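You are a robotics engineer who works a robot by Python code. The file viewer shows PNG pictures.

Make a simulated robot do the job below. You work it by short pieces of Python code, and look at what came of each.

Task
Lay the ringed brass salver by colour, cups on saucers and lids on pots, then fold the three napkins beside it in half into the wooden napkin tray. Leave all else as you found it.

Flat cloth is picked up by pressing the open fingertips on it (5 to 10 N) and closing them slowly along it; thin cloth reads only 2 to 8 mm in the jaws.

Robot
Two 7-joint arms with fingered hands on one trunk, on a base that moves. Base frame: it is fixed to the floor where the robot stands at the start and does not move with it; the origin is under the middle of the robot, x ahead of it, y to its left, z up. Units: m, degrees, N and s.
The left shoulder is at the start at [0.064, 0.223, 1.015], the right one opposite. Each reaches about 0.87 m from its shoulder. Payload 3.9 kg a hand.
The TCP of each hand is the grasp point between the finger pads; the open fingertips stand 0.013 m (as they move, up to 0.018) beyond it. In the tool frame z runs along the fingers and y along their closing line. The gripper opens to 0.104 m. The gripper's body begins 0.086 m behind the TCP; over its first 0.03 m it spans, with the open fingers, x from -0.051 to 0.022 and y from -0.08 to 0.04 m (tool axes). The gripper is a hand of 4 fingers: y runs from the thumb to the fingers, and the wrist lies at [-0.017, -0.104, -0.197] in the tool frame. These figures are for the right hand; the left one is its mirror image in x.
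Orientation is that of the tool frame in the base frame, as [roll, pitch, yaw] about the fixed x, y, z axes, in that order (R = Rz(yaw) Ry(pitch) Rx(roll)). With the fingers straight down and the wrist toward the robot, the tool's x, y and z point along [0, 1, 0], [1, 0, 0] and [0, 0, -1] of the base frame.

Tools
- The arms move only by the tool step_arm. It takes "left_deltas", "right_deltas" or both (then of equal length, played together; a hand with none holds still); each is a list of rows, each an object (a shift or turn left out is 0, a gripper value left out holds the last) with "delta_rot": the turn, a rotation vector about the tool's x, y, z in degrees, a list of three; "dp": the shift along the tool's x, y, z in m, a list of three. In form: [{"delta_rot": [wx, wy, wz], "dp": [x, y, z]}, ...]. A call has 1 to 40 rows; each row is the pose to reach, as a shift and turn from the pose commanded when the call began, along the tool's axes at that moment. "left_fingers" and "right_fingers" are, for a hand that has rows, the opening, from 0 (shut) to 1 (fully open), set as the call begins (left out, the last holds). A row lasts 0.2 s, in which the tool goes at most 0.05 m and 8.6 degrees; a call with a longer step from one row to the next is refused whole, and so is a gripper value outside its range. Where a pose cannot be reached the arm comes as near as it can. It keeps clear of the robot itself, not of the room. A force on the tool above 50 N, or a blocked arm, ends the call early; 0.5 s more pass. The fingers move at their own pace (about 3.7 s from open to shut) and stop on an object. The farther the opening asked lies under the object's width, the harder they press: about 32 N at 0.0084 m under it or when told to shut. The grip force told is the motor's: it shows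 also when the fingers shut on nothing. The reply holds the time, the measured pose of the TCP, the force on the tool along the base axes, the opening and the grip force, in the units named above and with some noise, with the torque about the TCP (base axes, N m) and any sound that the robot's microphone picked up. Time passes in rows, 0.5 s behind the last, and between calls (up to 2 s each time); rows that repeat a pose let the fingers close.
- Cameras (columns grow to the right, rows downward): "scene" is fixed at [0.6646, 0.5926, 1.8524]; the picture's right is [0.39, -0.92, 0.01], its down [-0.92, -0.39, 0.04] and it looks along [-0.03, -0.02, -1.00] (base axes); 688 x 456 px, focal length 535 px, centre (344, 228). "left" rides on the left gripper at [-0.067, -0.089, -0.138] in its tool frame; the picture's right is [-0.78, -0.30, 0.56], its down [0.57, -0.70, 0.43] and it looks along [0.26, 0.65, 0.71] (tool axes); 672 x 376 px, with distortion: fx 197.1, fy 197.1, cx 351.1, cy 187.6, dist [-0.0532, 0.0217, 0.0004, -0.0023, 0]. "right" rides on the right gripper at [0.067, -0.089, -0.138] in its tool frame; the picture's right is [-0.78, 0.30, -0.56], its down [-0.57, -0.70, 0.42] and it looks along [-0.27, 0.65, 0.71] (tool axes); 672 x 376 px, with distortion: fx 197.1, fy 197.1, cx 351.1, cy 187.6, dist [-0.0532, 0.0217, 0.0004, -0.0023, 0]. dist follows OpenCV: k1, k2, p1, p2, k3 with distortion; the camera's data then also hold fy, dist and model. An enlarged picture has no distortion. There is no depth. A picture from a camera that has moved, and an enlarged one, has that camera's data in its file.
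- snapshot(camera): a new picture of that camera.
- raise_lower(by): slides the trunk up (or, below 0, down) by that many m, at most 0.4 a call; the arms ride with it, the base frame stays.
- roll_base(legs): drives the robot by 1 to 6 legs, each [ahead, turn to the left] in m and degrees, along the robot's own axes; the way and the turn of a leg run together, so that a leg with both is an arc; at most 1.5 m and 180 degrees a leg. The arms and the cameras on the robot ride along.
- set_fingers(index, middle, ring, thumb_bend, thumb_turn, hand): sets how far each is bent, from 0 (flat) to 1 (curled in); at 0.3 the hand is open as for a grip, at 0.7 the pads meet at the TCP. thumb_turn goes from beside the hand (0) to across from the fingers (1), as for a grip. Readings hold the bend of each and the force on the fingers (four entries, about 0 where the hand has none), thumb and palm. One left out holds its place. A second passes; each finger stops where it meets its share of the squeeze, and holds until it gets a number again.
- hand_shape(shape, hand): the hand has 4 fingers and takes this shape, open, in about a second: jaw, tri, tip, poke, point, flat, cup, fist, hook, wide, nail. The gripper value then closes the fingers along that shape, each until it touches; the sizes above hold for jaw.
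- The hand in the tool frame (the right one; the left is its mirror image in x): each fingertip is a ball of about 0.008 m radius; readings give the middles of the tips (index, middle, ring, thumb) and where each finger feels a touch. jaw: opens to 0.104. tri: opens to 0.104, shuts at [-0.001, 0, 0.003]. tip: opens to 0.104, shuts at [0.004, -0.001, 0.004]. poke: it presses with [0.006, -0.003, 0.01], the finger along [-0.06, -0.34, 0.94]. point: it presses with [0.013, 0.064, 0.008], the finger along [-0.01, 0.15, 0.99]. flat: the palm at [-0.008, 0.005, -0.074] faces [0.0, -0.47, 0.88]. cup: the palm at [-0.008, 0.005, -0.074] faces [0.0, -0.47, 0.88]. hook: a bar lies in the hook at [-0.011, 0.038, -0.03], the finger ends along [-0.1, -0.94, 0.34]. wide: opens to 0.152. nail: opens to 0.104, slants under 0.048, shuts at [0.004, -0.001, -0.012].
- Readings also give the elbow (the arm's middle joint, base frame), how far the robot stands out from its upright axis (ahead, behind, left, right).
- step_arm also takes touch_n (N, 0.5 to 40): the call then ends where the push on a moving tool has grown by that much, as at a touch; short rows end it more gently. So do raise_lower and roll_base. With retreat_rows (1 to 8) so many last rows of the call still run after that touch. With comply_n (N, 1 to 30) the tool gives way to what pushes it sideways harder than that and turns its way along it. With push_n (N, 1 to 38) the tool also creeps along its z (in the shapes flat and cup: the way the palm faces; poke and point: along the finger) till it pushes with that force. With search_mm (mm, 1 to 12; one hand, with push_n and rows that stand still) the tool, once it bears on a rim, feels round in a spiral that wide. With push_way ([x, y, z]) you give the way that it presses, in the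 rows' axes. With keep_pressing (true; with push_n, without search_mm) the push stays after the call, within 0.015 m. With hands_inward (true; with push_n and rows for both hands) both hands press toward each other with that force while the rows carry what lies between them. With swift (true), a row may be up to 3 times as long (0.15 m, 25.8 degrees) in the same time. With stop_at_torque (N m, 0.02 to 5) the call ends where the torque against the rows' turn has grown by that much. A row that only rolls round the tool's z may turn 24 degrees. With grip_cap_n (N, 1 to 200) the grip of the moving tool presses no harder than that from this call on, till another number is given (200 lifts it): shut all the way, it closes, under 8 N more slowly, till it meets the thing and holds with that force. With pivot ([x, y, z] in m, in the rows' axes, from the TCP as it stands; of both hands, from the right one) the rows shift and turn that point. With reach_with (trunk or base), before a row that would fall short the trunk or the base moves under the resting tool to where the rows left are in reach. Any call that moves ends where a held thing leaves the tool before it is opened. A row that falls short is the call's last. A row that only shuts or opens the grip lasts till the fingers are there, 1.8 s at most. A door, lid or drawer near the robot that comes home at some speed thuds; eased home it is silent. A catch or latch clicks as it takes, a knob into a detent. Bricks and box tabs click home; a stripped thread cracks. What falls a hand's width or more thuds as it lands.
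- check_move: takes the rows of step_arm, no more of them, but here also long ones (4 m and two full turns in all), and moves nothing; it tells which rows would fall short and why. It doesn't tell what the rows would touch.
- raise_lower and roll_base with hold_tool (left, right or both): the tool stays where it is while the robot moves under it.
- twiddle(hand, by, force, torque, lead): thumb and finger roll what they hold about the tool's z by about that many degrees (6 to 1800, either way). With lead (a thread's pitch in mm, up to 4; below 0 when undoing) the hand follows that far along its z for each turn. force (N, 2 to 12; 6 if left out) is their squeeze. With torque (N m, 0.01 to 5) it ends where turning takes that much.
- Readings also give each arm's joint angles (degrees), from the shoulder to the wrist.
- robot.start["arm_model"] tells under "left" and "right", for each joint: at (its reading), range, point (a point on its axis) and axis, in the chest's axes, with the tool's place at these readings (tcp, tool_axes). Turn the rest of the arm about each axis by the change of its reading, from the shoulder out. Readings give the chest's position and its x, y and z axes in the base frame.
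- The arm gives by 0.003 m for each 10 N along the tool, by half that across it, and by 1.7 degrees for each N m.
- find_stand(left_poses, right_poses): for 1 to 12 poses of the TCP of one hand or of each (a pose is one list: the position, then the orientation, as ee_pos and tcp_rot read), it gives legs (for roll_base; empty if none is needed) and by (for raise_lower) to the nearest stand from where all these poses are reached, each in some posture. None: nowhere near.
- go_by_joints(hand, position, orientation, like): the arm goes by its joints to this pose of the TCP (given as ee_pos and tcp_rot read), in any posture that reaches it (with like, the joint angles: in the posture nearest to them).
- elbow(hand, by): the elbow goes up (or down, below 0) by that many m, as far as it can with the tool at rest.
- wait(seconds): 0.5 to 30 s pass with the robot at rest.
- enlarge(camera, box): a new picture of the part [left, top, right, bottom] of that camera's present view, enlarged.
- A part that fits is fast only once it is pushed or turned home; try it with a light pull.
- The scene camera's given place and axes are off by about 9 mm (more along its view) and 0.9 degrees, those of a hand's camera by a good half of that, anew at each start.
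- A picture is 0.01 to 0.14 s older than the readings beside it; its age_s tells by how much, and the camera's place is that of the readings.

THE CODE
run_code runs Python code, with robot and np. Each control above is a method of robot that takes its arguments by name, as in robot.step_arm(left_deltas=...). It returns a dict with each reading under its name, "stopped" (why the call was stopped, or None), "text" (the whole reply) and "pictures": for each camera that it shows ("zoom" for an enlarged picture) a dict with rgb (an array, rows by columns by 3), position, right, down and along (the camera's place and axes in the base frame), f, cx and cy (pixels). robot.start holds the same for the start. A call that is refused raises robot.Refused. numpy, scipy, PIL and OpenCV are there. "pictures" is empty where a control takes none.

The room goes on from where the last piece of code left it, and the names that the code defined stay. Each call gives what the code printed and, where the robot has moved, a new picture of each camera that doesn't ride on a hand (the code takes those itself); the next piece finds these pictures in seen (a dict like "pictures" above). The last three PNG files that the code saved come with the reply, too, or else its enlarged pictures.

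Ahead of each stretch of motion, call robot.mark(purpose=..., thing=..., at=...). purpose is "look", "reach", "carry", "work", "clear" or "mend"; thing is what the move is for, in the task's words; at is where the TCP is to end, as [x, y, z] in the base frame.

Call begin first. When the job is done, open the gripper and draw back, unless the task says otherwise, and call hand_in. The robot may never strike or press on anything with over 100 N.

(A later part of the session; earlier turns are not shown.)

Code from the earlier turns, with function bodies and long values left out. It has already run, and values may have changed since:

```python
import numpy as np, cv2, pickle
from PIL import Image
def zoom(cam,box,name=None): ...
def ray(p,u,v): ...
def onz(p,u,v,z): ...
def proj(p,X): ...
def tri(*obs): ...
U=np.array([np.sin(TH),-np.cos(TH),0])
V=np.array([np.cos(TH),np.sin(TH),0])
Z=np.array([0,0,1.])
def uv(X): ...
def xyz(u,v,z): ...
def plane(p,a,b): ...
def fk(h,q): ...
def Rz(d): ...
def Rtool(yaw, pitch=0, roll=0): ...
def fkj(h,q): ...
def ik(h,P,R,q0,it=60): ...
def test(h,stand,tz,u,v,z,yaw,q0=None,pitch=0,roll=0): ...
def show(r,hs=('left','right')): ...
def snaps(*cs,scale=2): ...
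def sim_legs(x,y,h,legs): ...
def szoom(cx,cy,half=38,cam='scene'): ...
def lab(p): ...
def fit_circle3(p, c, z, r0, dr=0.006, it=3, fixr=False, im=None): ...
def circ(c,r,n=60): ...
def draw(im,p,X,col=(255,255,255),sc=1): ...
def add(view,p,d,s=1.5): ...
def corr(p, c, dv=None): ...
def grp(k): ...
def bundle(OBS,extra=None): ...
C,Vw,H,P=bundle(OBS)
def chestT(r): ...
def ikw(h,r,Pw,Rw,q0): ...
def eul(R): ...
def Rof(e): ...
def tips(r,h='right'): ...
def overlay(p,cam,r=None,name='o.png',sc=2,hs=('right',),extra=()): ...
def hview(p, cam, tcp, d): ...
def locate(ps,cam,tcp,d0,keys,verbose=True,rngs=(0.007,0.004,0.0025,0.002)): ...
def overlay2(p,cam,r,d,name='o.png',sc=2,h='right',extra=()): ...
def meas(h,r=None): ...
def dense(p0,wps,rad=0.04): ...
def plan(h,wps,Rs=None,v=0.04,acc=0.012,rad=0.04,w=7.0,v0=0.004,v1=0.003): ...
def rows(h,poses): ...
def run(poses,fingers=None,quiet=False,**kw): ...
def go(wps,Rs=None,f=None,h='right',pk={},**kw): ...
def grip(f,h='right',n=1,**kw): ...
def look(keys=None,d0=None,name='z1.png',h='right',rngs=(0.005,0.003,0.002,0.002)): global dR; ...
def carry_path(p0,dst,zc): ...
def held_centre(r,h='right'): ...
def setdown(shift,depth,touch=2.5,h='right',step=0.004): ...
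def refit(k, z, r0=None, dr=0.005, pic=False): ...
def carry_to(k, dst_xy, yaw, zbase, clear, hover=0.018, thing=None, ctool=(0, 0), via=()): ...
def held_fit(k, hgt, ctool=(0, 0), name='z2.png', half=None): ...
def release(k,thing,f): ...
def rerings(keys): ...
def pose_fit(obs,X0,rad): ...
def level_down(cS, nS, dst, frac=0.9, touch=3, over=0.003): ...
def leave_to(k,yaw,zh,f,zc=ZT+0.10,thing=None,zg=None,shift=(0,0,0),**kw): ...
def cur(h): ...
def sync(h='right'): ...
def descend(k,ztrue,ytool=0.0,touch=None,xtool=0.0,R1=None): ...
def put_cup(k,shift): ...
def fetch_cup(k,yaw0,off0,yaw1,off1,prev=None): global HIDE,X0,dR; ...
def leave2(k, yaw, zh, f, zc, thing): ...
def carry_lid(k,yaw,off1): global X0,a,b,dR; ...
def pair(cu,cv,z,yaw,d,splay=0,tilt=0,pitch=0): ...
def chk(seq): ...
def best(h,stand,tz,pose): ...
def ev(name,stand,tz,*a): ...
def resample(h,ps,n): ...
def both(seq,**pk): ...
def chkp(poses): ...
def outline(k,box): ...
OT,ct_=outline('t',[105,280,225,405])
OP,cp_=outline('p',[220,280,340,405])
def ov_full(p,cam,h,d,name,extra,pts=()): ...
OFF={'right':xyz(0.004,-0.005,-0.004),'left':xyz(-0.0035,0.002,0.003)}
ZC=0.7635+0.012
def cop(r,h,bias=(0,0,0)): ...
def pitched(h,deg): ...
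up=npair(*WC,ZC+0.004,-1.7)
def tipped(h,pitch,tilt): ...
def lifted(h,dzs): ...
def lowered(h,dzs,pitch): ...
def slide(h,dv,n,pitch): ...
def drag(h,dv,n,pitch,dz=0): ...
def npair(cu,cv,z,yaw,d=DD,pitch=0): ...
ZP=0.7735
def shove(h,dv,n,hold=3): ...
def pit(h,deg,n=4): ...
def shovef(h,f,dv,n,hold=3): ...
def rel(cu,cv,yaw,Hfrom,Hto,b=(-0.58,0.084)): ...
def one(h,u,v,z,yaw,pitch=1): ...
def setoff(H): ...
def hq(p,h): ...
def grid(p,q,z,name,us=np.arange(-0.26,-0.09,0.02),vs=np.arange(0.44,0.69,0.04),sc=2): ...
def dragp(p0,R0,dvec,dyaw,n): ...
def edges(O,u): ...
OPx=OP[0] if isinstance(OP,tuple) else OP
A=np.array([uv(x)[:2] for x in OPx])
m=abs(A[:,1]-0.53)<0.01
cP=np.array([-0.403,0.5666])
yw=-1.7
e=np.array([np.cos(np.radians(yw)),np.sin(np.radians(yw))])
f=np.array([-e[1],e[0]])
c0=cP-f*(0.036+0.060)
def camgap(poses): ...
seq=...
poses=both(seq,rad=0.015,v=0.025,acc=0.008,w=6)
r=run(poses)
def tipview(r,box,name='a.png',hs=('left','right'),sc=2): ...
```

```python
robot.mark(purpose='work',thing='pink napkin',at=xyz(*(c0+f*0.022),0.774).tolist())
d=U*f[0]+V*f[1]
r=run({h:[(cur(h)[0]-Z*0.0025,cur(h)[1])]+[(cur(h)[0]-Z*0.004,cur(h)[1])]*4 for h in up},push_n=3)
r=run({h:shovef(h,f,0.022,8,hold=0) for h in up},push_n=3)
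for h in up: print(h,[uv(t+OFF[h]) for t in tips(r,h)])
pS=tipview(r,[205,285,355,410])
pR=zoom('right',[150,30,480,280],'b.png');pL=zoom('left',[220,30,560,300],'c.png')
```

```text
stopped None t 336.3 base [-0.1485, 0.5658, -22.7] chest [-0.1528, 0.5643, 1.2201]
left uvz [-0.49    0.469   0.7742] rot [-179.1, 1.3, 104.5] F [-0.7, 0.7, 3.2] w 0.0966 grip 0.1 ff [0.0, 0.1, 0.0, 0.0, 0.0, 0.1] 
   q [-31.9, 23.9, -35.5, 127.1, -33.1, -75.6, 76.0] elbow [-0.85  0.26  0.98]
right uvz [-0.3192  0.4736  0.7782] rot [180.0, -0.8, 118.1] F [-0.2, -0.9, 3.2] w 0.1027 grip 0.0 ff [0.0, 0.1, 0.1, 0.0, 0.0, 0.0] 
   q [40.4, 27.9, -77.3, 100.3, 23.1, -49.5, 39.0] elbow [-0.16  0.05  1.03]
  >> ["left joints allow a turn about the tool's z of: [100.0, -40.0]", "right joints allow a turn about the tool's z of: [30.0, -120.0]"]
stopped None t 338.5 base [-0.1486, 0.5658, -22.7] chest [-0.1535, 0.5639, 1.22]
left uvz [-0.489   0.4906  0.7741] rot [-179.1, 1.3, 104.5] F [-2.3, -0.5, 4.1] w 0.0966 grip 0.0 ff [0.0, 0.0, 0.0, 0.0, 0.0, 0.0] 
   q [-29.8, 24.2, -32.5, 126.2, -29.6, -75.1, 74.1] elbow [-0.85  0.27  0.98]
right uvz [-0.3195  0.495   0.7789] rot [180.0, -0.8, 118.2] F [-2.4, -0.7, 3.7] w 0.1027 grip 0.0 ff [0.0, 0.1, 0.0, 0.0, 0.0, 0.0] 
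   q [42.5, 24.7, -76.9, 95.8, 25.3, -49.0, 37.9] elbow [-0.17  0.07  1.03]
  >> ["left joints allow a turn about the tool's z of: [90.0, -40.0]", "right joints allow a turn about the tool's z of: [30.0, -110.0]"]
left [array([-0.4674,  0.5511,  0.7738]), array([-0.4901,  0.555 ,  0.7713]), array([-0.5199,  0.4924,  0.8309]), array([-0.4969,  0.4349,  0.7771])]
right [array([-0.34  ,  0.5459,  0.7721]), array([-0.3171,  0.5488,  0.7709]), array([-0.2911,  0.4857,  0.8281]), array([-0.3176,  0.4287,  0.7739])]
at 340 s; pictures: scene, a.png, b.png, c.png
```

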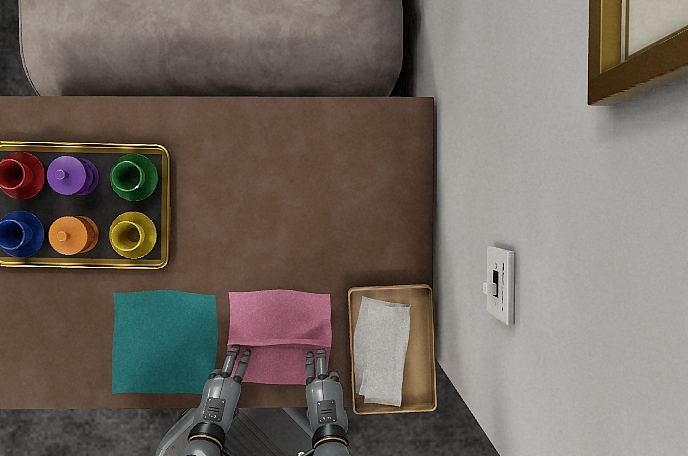

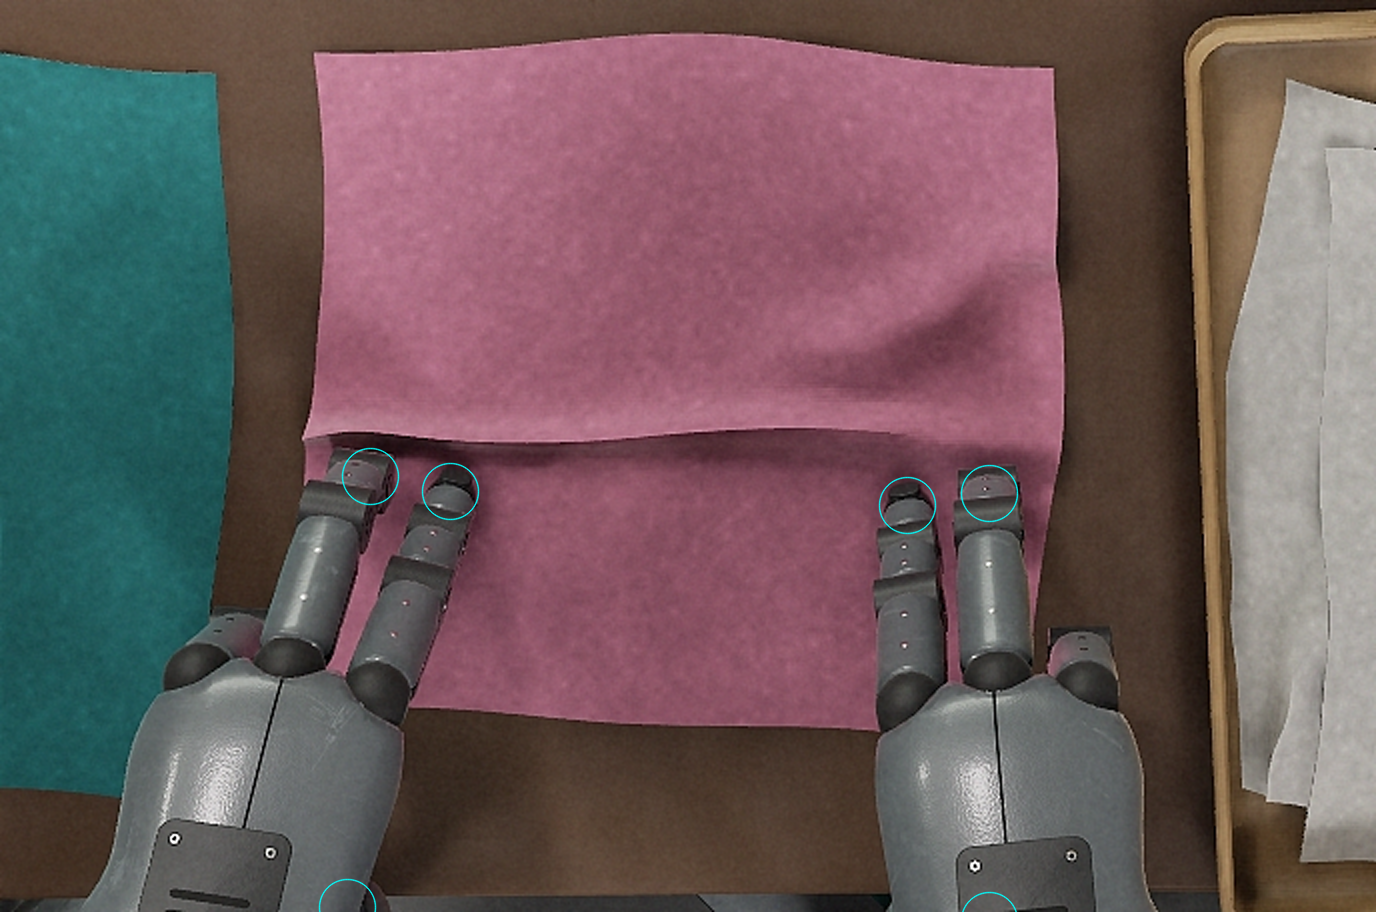

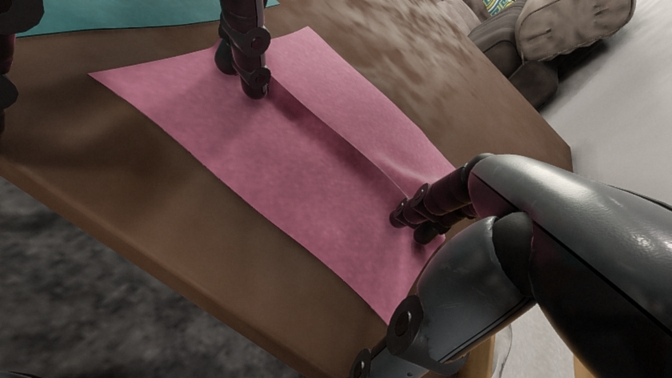

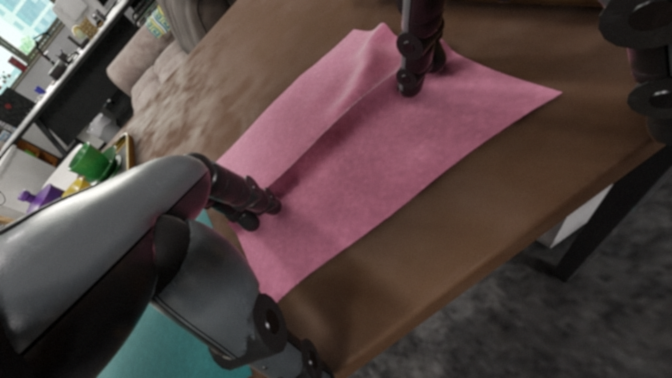

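```python
pl,Rl=cur('left');pr,Rr_=cur('right');print(uv(pl),uv(meas('left')[0]),uv(pr),uv(meas('right')[0]))
pl1=meas('left')[0]+Z*0.0025
poses={'left':[(pl1,Rl)]+[(pl1+d*0.012*(i+1)/5,Rl) for i in range(5)],'right':[(pr+d*0.012*(i+1)/6,Rr_) for i in range(6)]}
r=run(poses)
pS=tipview(r,[205,285,355,410])
pR=zoom('right',[150,30,480,280],'b.png');pL=zoom('left',[220,0,560,270],'c.png')
```

```text
[-0.4892  0.4914  0.7722] [-0.489   0.4906  0.7741] [-0.3189  0.4959  0.7768] [-0.3195  0.495   0.7789]
stopped None t 343.2 base [-0.1485, 0.5658, -22.7] chest [-0.153, 0.5642, 1.2201]
left uvz [-0.4889  0.5016  0.7775] rot [-178.7, 1.3, 104.5] F [-0.2, 0.4, 0.0] w 0.0966 grip 0.0 ff [0.1, 0.1, 0.1, 0.1, 0.1, 0.1] 
   q [-28.8, 24.4, -30.8, 126.4, -27.3, -75.6, 72.6] elbow [-0.84  0.27  0.98]
right uvz [-0.319   0.5069  0.7788] rot [180.0, -0.8, 118.1] F [-2.7, -1.4, 4.5] w 0.103 grip 0.0 ff [0.1, 0.0, 0.1, 0.1, 0.1, 0.0] 
   q [43.6, 22.9, -76.7, 93.2, 26.4, -48.6, 37.3] elbow [-0.17  0.08  1.03]
  >> ["left joints allow a turn about the tool's z of: [90.0, -40.0]", "right joints allow a turn about the tool's z of: [30.0, -100.0]"]
at 344 s; pictures: scene, a.png, b.png, c.png
```

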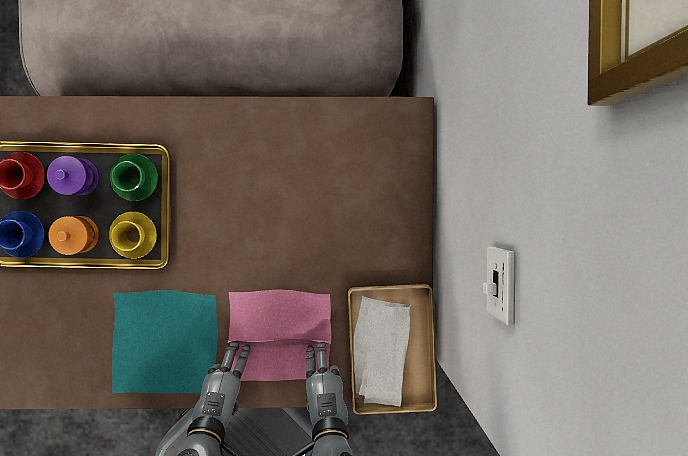

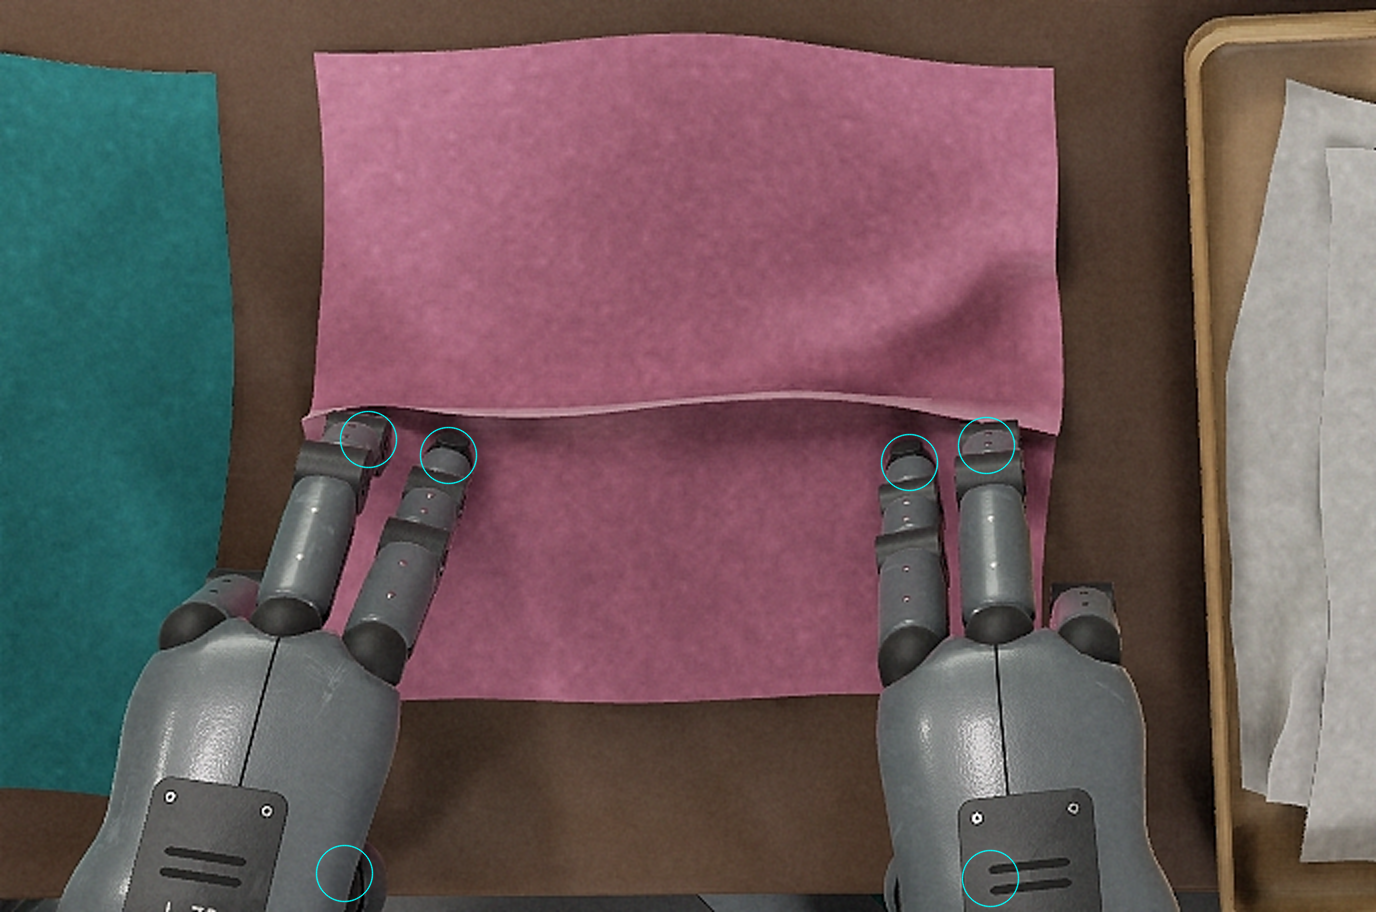

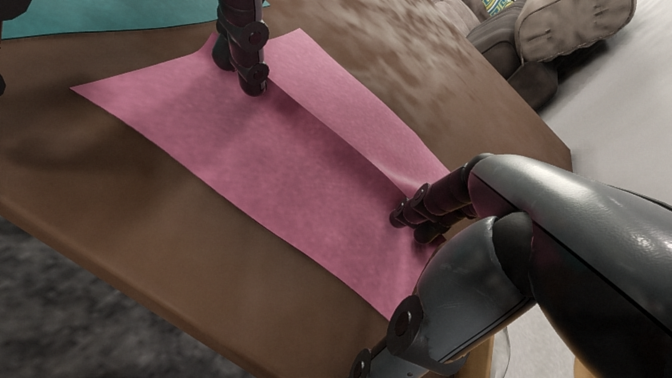

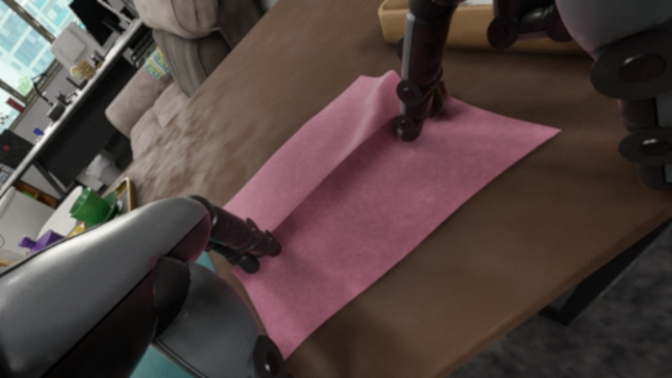

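```python
qS=corr(pS,C['S'])
def g(px,py,z=0.7635): return uv(onz(qS,px/2,py/2,z))
print('L',g(380,53),g(400,700),g(380,406,0.777),'R',g(980,68),g(880,693),g(980,415,0.775),'edges',g(315,390),g(1064,390))
vL=g(380,406,0.777)[1]+0.004;vR=g(980,415,0.775)[1]+0.006;print(vL,vR)
cP=np.array([-0.4025,(vL+vR)/2]);yw=np.degrees(np.arctan2(vR-vL,0.164));print(cP,yw)
s1={h:(cur(h)[0]+Z*0.027-d*0.004,cur(h)[1]) for h in up}
s2=npair(*cP,ZC+0.027,yw,d=0.082,pitch=1);s3=npair(*cP,ZC+0.003,yw,d=0.082,pitch=1)
poses=both([s1,s2,s3],rad=0.012,v=0.012,acc=0.005);print(len(poses['left']))
robot.mark(purpose='reach',thing='pink napkin',at=xyz(*cP,0.777).tolist())
if chkp(poses):
    r=run(poses,fingers={'left':0.33,'right':0.33})
    for h in up: print(h,[uv(t+OFF[h]) for t in tips(r,h)])
pS=tipview(r,[205,285,355,410])
pR=zoom('right',[150,30,480,280],'b.png');pL=zoom('left',[220,30,560,300],'c.png')
```

```text
L [-0.4877  0.6727  0.7635] [-0.484   0.489   0.7635] [-0.4862  0.5762  0.777 ] R [-0.3194  0.6676  0.7635] [-0.3486  0.4901  0.7635] [-0.3195  0.5721  0.775 ] edges [-0.507   0.5775  0.7635] [-0.2962  0.5761  0.7635]
0.5801575892198804 0.5780584511581065
[-0.4025  0.5791] -0.7333242935781382
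12
['every row is in reach']
stopped None t 347.1 base [-0.1485, 0.5658, -22.6] chest [-0.152, 0.5645, 1.2204]
left uvz [-0.4853  0.5755  0.7755] rot [179.2, 1.0, 105.3] F [-0.1, 0.3, 0.1] w 0.0349 grip 0.0 ff [0.1, 0.0, 0.0, 0.1, 0.0, 0.0] 
   q [-21.7, 25.4, -23.2, 120.1, -20.3, -73.3, 69.2] elbow [-0.82  0.31  0.96]
right uvz [-0.3179  0.5838  0.7828] rot [178.2, -1.3, 119.4] F [0.2, 0.2, 0.0] w 0.0358 grip 0.0 ff [0.1, 0.1, 0.0, 0.1, 0.1, 0.0] 
   q [50.7, 11.2, -75.2, 74.6, 34.4, -42.6, 30.6] elbow [-0.2   0.14  1.04]
  >> ["left joints allow a turn about the tool's z of: [90.0, -40.0]", "right joints allow a turn about the tool's z of: [30.0, -60.0]"]
left [array([-0.4727,  0.6027,  0.7752]), array([-0.4915,  0.6059,  0.7745]), array([-0.5161,  0.5753,  0.8323]), array([-0.4877,  0.5538,  0.7754])]
right [array([-0.3326,  0.6023,  0.7761]), array([-0.3134,  0.6051,  0.7756]), array([-0.2888,  0.5736,  0.8315]), array([-0.3181,  0.5523,  0.775 ])]
at 347 s; pictures: scene, a.png, b.png, c.png
```

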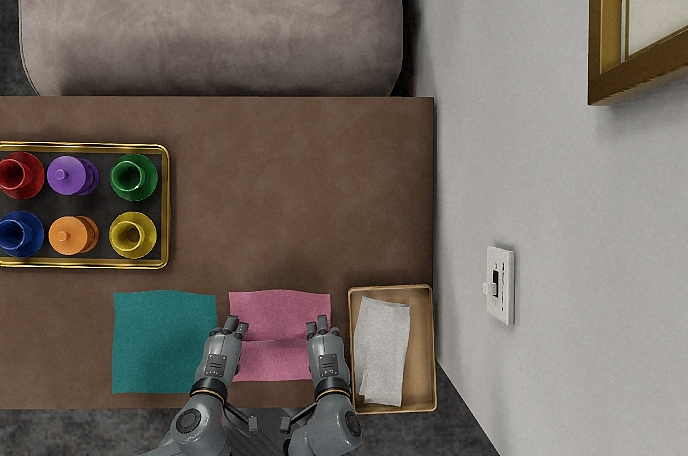

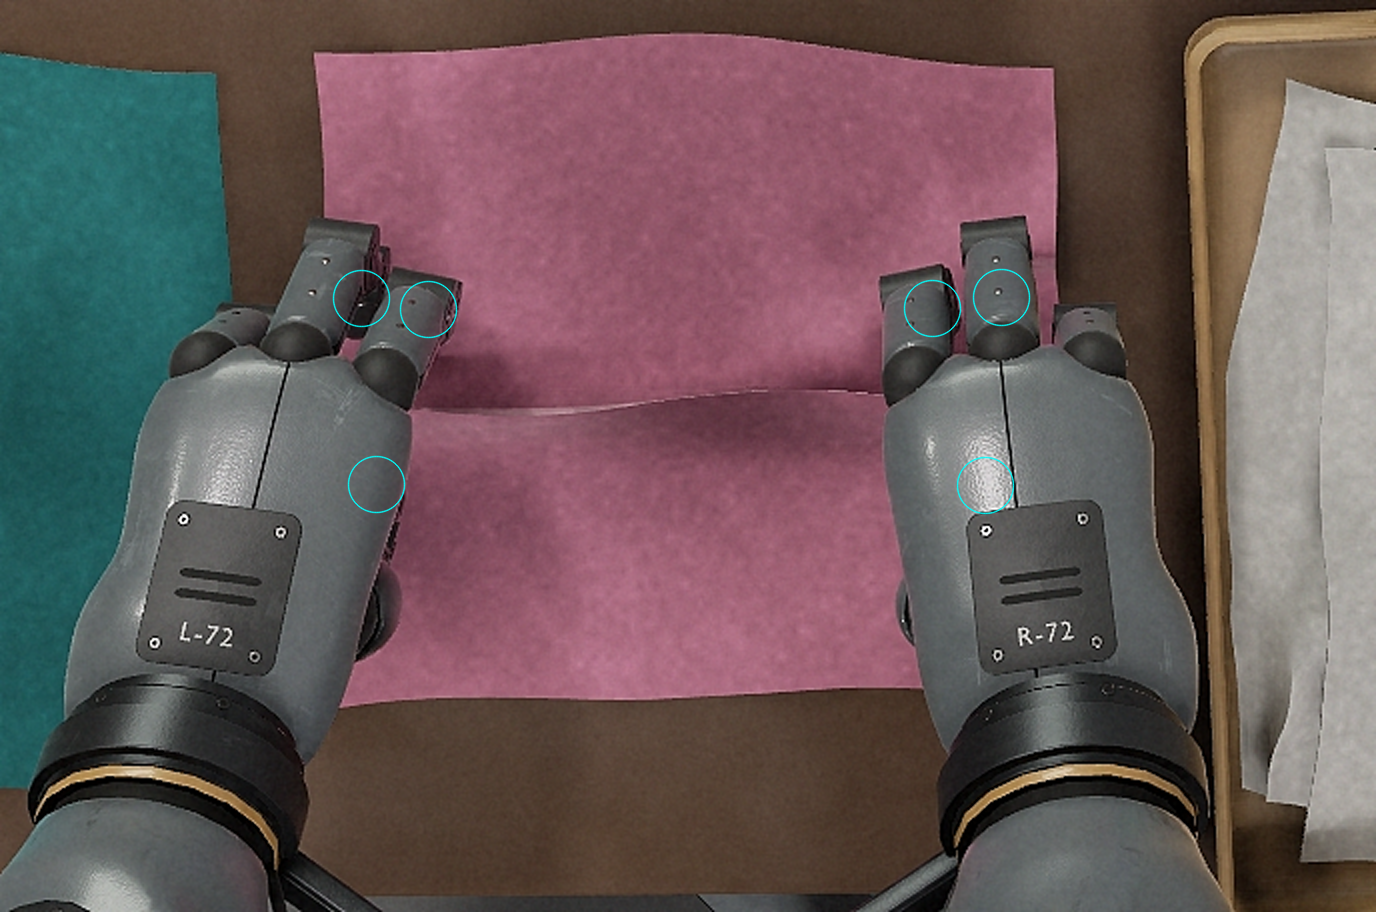

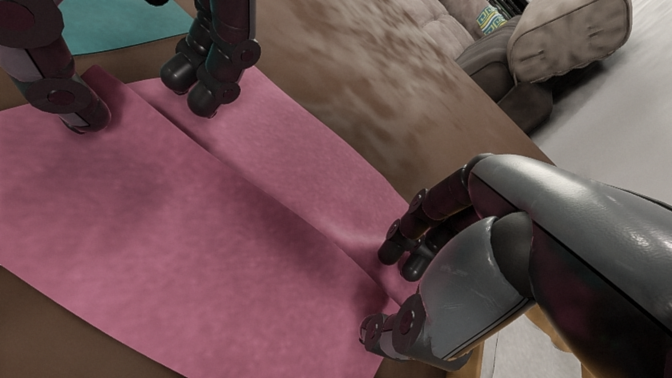

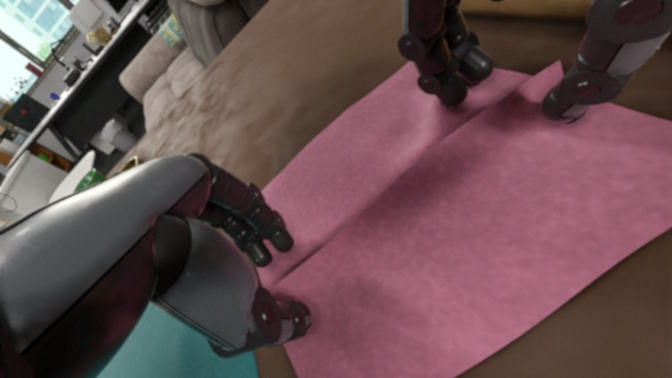

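```python
robot.mark(purpose='work',thing='pink napkin',at=xyz(*cP,0.775).tolist())
T0={h:np.array(r[h+'_ft_torque']) for h in up}
poses={h:[(p-Z*0.002,R) for p,R in pit(h,-1.0,5)] for h in up}
r=run(poses,push_n=3.5)
for h in up: print(h,cop(r,h,T0[h]),[uv(t+OFF[h]) for t in tips(r,h)])
r=run({h:[cur(h)]*8 for h in up},fingers={'left':0,'right':0},push_n=3.5)
for h in up: print(h,[uv(t+OFF[h]) for t in tips(r,h)])
pS=tipview(r,[205,285,355,410])
pR=zoom('right',[150,30,480,280],'b.png');pL=zoom('left',[220,30,560,300],'c.png')
```

```text
stopped None t 348.6 base [-0.1485, 0.5658, -22.7] chest [-0.1532, 0.5642, 1.2204]
left uvz [-0.4854  0.5756  0.7734] rot [179.9, 1.0, 105.3] F [0.2, 0.7, 4.0] w 0.0326 grip 0.0 ff [0.0, 0.0, 0.1, 0.1, 0.1, 0.0] 
   q [-21.3, 25.3, -22.8, 119.8, -19.2, -73.4, 68.6] elbow [-0.82  0.31  0.97]
right uvz [-0.3175  0.5842  0.7792] rot [179.1, -1.3, 119.2] F [0.7, -0.9, 4.5] w 0.0326 grip 0.0 ff [0.0, 0.0, 0.0, 0.1, 0.0, 0.0] 
   q [51.3, 10.3, -75.4, 73.0, 35.7, -42.8, 29.8] elbow [-0.21  0.15  1.05]
  >> ["left joints allow a turn about the tool's z of: [80.0, -40.0]", "right joints allow a turn about the tool's z of: [30.0, -50.0]"]
left [ 0.0038 -0.0125] [array([-0.4728,  0.6028,  0.7728]), array([-0.4915,  0.6059,  0.7721]), array([-0.5161,  0.5761,  0.8303]), array([-0.4878,  0.5539,  0.7737])]
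right [ 0.0101 -0.0041] [array([-0.3321,  0.6026,  0.7721]), array([-0.3127,  0.6034,  0.772 ]), array([-0.2885,  0.5747,  0.828 ]), array([-0.3178,  0.5526,  0.7718])]
stopped None t 352.9 base [-0.1485, 0.5658, -22.6] chest [-0.1528, 0.5642, 1.2204]
left uvz [-0.4849  0.5763  0.7724] rot [179.8, 1.1, 105.3] F [1.1, 0.5, 4.0] w 0.0 grip 32.7 ff [0.0, 0.0, 0.0, 0.0, 0.1, 0.1] 
   q [-21.3, 25.3, -22.9, 119.5, -19.3, -73.1, 68.7] elbow [-0.82  0.31  0.97]
right uvz [-0.3181  0.5841  0.7776] rot [179.1, -1.4, 119.3] F [0.8, -0.9, 4.6] w 0.0 grip 32.4 ff [0.1, 0.1, 0.0, 0.0, 0.1, 0.0] 
   q [51.0, 10.2, -75.4, 72.9, 35.6, -42.7, 29.7] elbow [-0.21  0.15  1.04]
  >> ["left joints allow a turn about the tool's z of: [80.0, -40.0]", "right joints allow a turn about the tool's z of: [30.0, -50.0]"]
left [array([-0.4773,  0.5812,  0.7714]), array([-0.4952,  0.579 ,  0.7732]), array([-0.5155,  0.5788,  0.8397]), array([-0.4836,  0.5691,  0.7736])]
right [array([-0.328 ,  0.5778,  0.7704]), array([-0.3098,  0.5746,  0.7716]), array([-0.2893,  0.5762,  0.837 ]), array([-0.3196,  0.5719,  0.7724])]
at 353 s; pictures: scene, a.png, b.png, c.png
```

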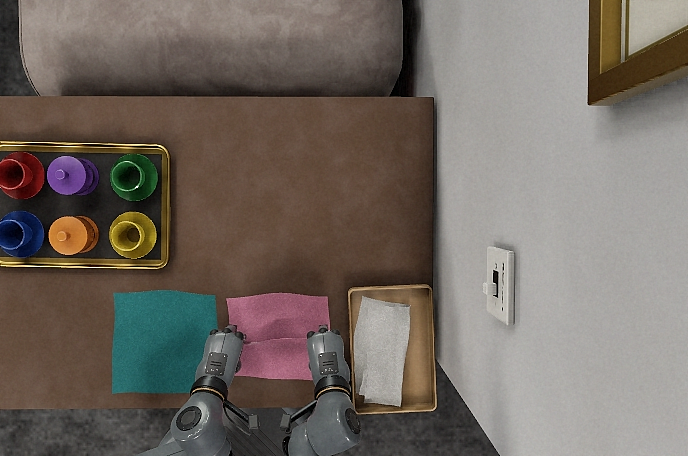

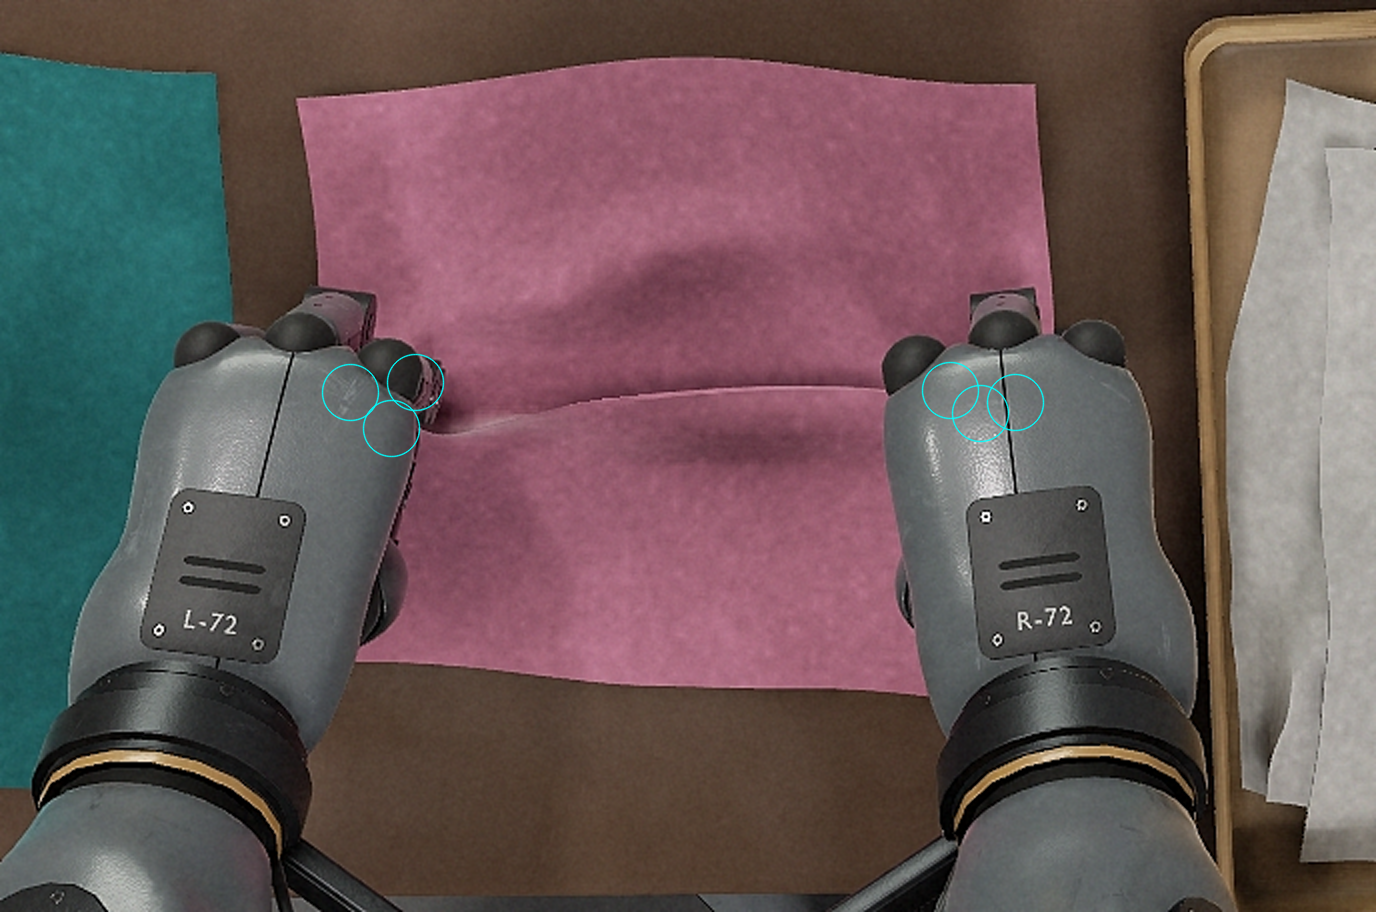

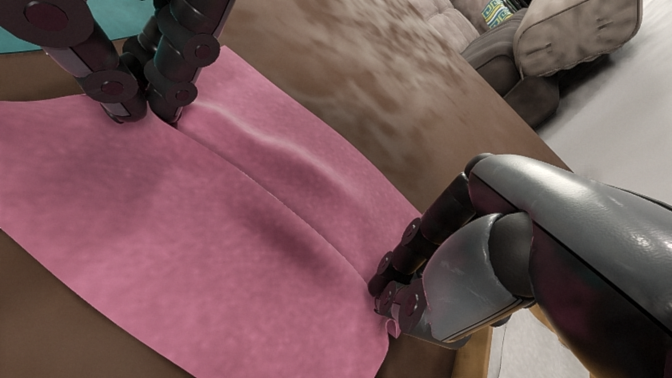

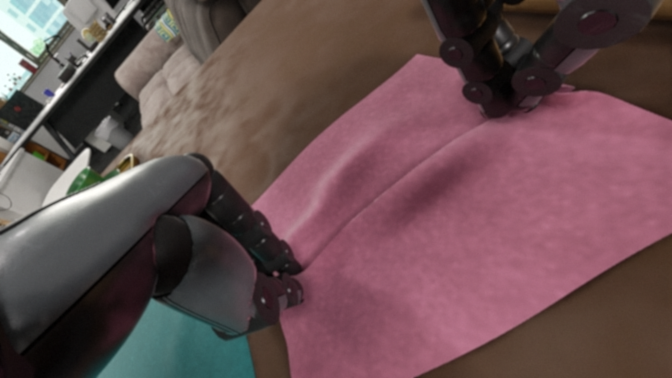

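```python
robot.mark(purpose='carry',thing='pink napkin',at=xyz(-0.15,0.555,0.795).tolist())
r=run({h:lifted(h,[0.004,0.010,0.018,0.028,0.040]) for h in up})
pS=tipview(r,[205,285,355,410])
pR=zoom('right',[120,30,480,330],'b.png');pL=zoom('left',[220,30,600,330],'c.png')
```

```text
stopped stopped in row 5 (right hand): the held thing left the tool; the commanded pose is now the measured one t 354.1 base [-0.1486, 0.5658, -22.6] chest [-0.1522, 0.5643, 1.2203]
left uvz [-0.4852  0.5761  0.8024] rot [179.9, 1.0, 105.3] F [0.0, 0.2, 0.1] w 0.0 grip 32.2 ff [0.0, 0.0, 0.1, 0.0, 0.0, 0.1] 
   q [-21.0, 25.3, -21.7, 124.5, -17.8, -77.8, 66.2] elbow [-0.82  0.31  0.97]
right uvz [-0.3176  0.5833  0.8075] rot [179.2, -1.4, 119.2] F [0.4, -0.3, -0.3] w 0.0 grip 32.0 ff [0.0, 0.1, 0.0, 0.0, 0.0, 0.0] 
   q [52.3, 12.4, -73.6, 78.2, 36.5, -46.8, 30.3] elbow [-0.2   0.14  1.05]
  >> ["left joints allow a turn about the tool's z of: [280.0, -40.0]", "right joints allow a turn about the tool's z of: [30.0, -60.0]", 'stopped in row 5 (right hand): the held thing left the tool; the commanded pose is now the measured one']
at 354 s; pictures: scene, a.png, b.png, c.png
```

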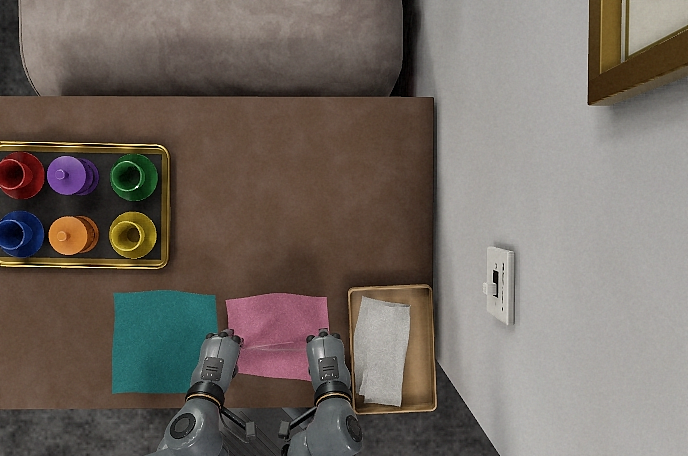

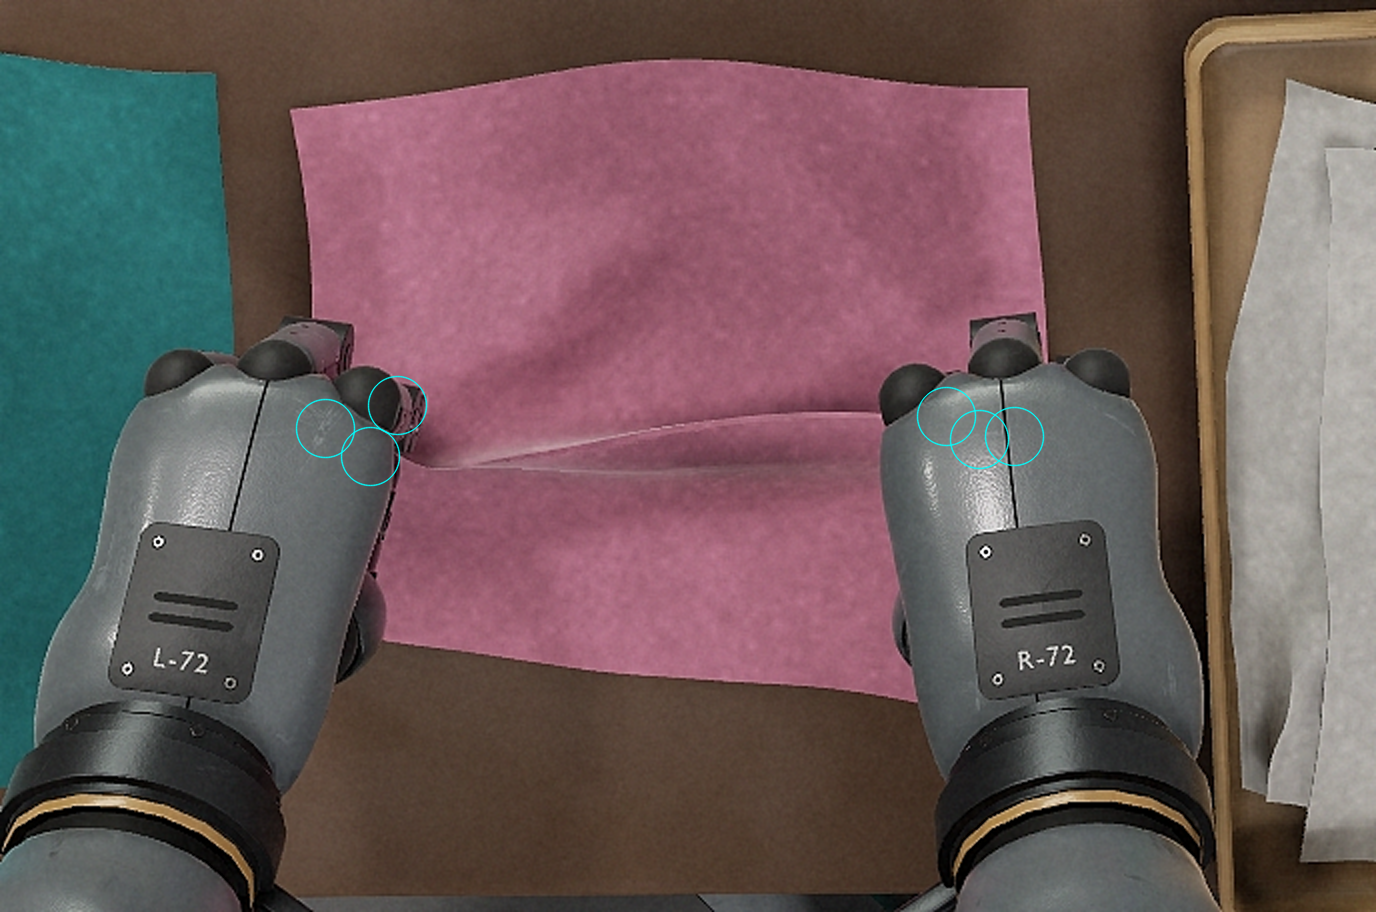

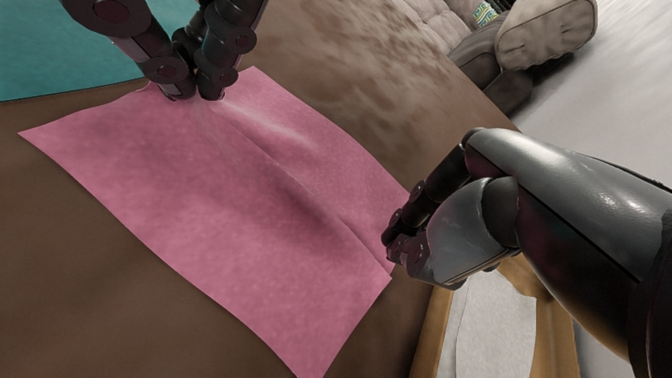

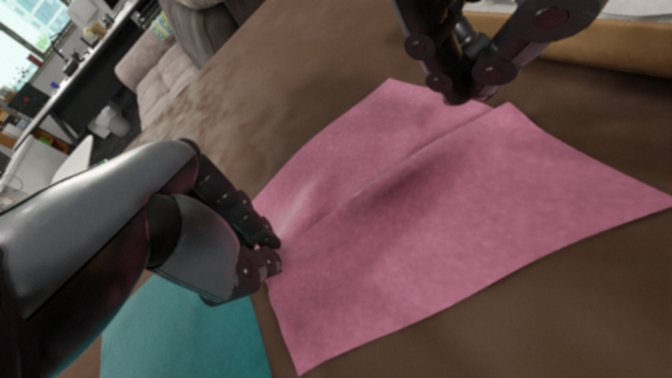

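```python
pR=zoom('right',[300,190,440,310],'b.png');pL=zoom('left',[420,60,580,170],'c.png');pS=zoom('scene',[270,310,345,385],'a.png')
```

```text
at 354 s; pictures: b.png, c.png, a.png
```

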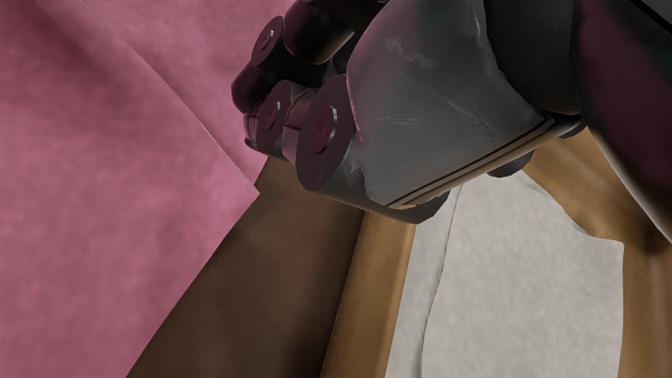

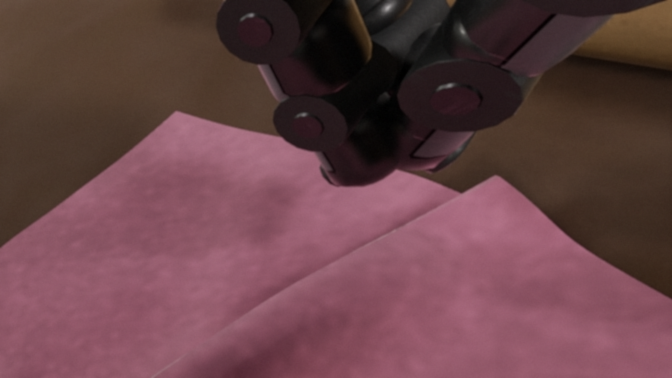

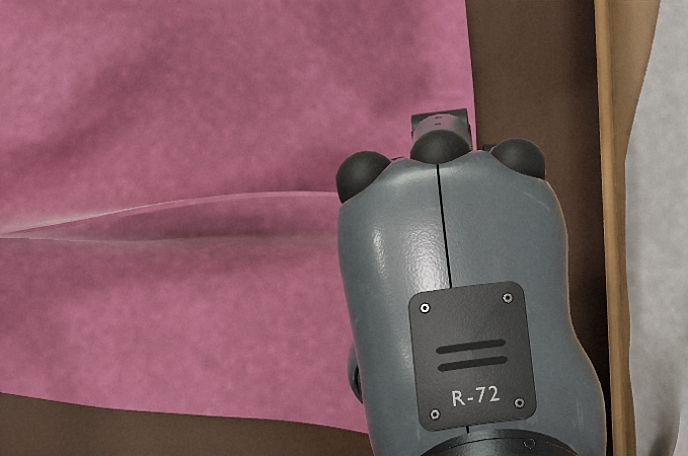

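```python
qR,qL,qS=hq(pR,'right'),hq(pL,'left'),corr(pS,C['S'])
X,e_=tri((qR,259,193),(qL,497,177));print('crest',uv(X),e_)
for z in (0.772,0.776,0.78): print(z,uv(onz(qR,259,193,z)),uv(onz(qL,497,177,z)),uv(onz(qS,335,191,z)),uv(onz(qS,335,236,z)))
pS=zoom('scene',[205,285,355,410]);qS=corr(pS,C['S'])
print(g(980,88),g(1028,88),g(910,700),g(291,109),g(385,641))
pR=zoom('right',[150,150,450,376],'b.png');qR=hq(pR,'right');grid(pR,qR,0.7635,'b.png',np.arange(-0.40,-0.285,0.02),np.arange(0.48,0.63,0.02))
```

```text
crest [-0.3078  0.5629  0.784 ] [0.0025, 0.0025]
0.772 [-0.3037  0.5664  0.772 ] [-0.2971  0.5715  0.772 ] [-0.3482  0.5724  0.772 ] [-0.3483  0.5572  0.772 ]
0.776 [-0.3053  0.5643  0.776 ] [-0.3003  0.5696  0.776 ] [-0.3479  0.5734  0.776 ] [-0.348   0.5582  0.776 ]
0.78 [-0.3069  0.5622  0.78  ] [-0.3034  0.5676  0.78  ] [-0.3477  0.5744  0.78  ] [-0.3478  0.5593  0.78  ]
[-0.3195  0.6619  0.7635] [-0.306   0.6619  0.7635] [-0.3401  0.488   0.7635] [-0.5128  0.657   0.7635] [-0.488   0.5059  0.7635]
at 354 s; pictures: b.png
```

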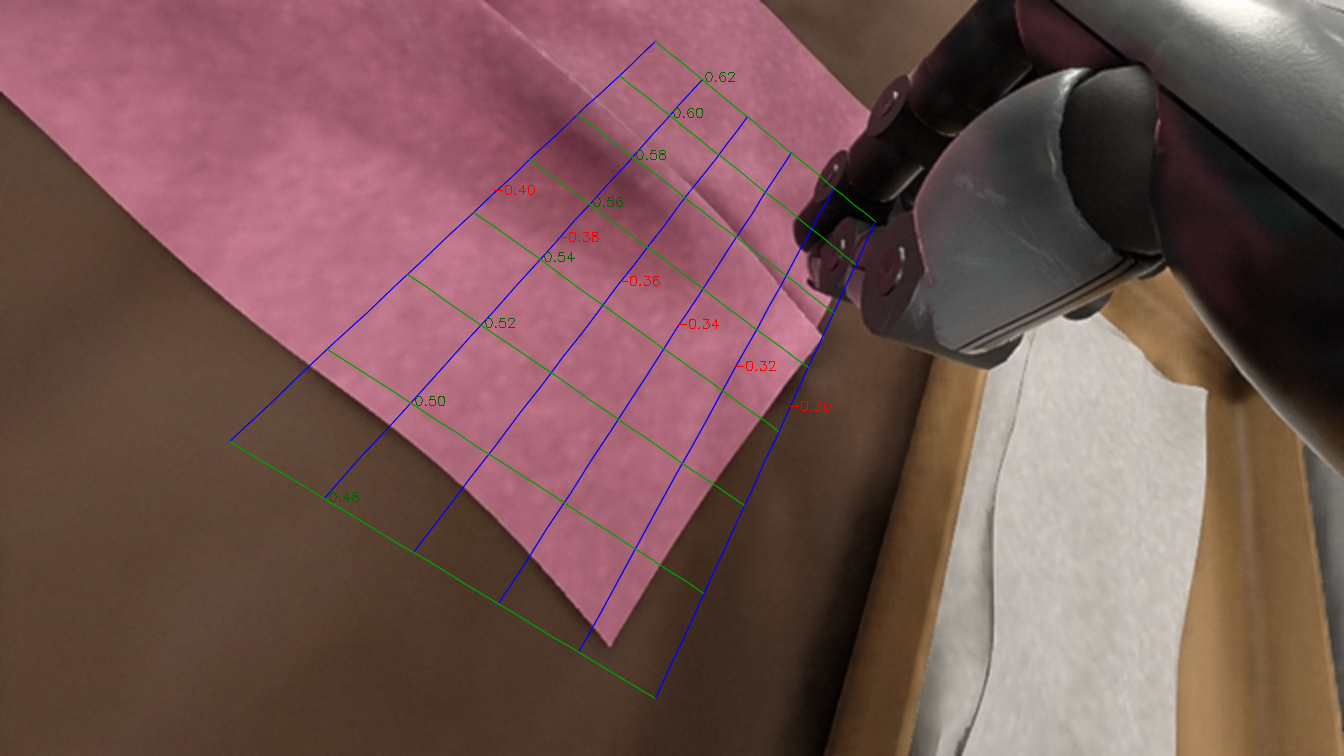

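```python
robot.mark(purpose='mend',thing='pink napkin',at=xyz(-0.324,0.572,0.775).tolist())
R1=one('right',-0.324,0.572,0.80,-0.7,pitch=1.5);R2=one('right',-0.324,0.572,ZC+0.001,-0.7,pitch=1.5)
p0,R0=cur('right')
ps=[(p0+(R1[0]-p0)*k,R1[1]) for k in (0.2,0.5,0.8,1)]+[(R1[0]+(R2[0]-R1[0])*k,R2[1]) for k in (0.2,0.45,0.7,0.9,1)]
r=run({'right':ps},fingers={'right':0.35})
print([uv(t+OFF['right']) for t in tips(r,'right')])
pR=zoom('right',[280,170,460,376],'b.png');pL=zoom('left',[420,60,600,200],'c.png')
```

```text
stopped None t 356.4 base [-0.1485, 0.5658, -22.6] chest [-0.152, 0.5643, 1.2203]
right uvz [-0.3208  0.5785  0.7803] rot [177.8, -1.3, 119.3] F [0.3, -0.1, -0.2] w 0.0374 grip 0.1 ff [0.0, 0.0, 0.0, 0.0, 0.0, 0.0] 
   q [49.1, 11.7, -74.8, 76.0, 32.4, -42.7, 31.0] elbow [-0.21  0.14  1.04]
  >> ["right joints allow a turn about the tool's z of: [30.0, -60.0]"]
[array([-0.3365,  0.598 ,  0.7734]), array([-0.3159,  0.6001,  0.773 ]), array([-0.2917,  0.5672,  0.8295]), array([-0.3209,  0.5461,  0.772 ])]
at 356 s; pictures: scene, b.png, c.png
```

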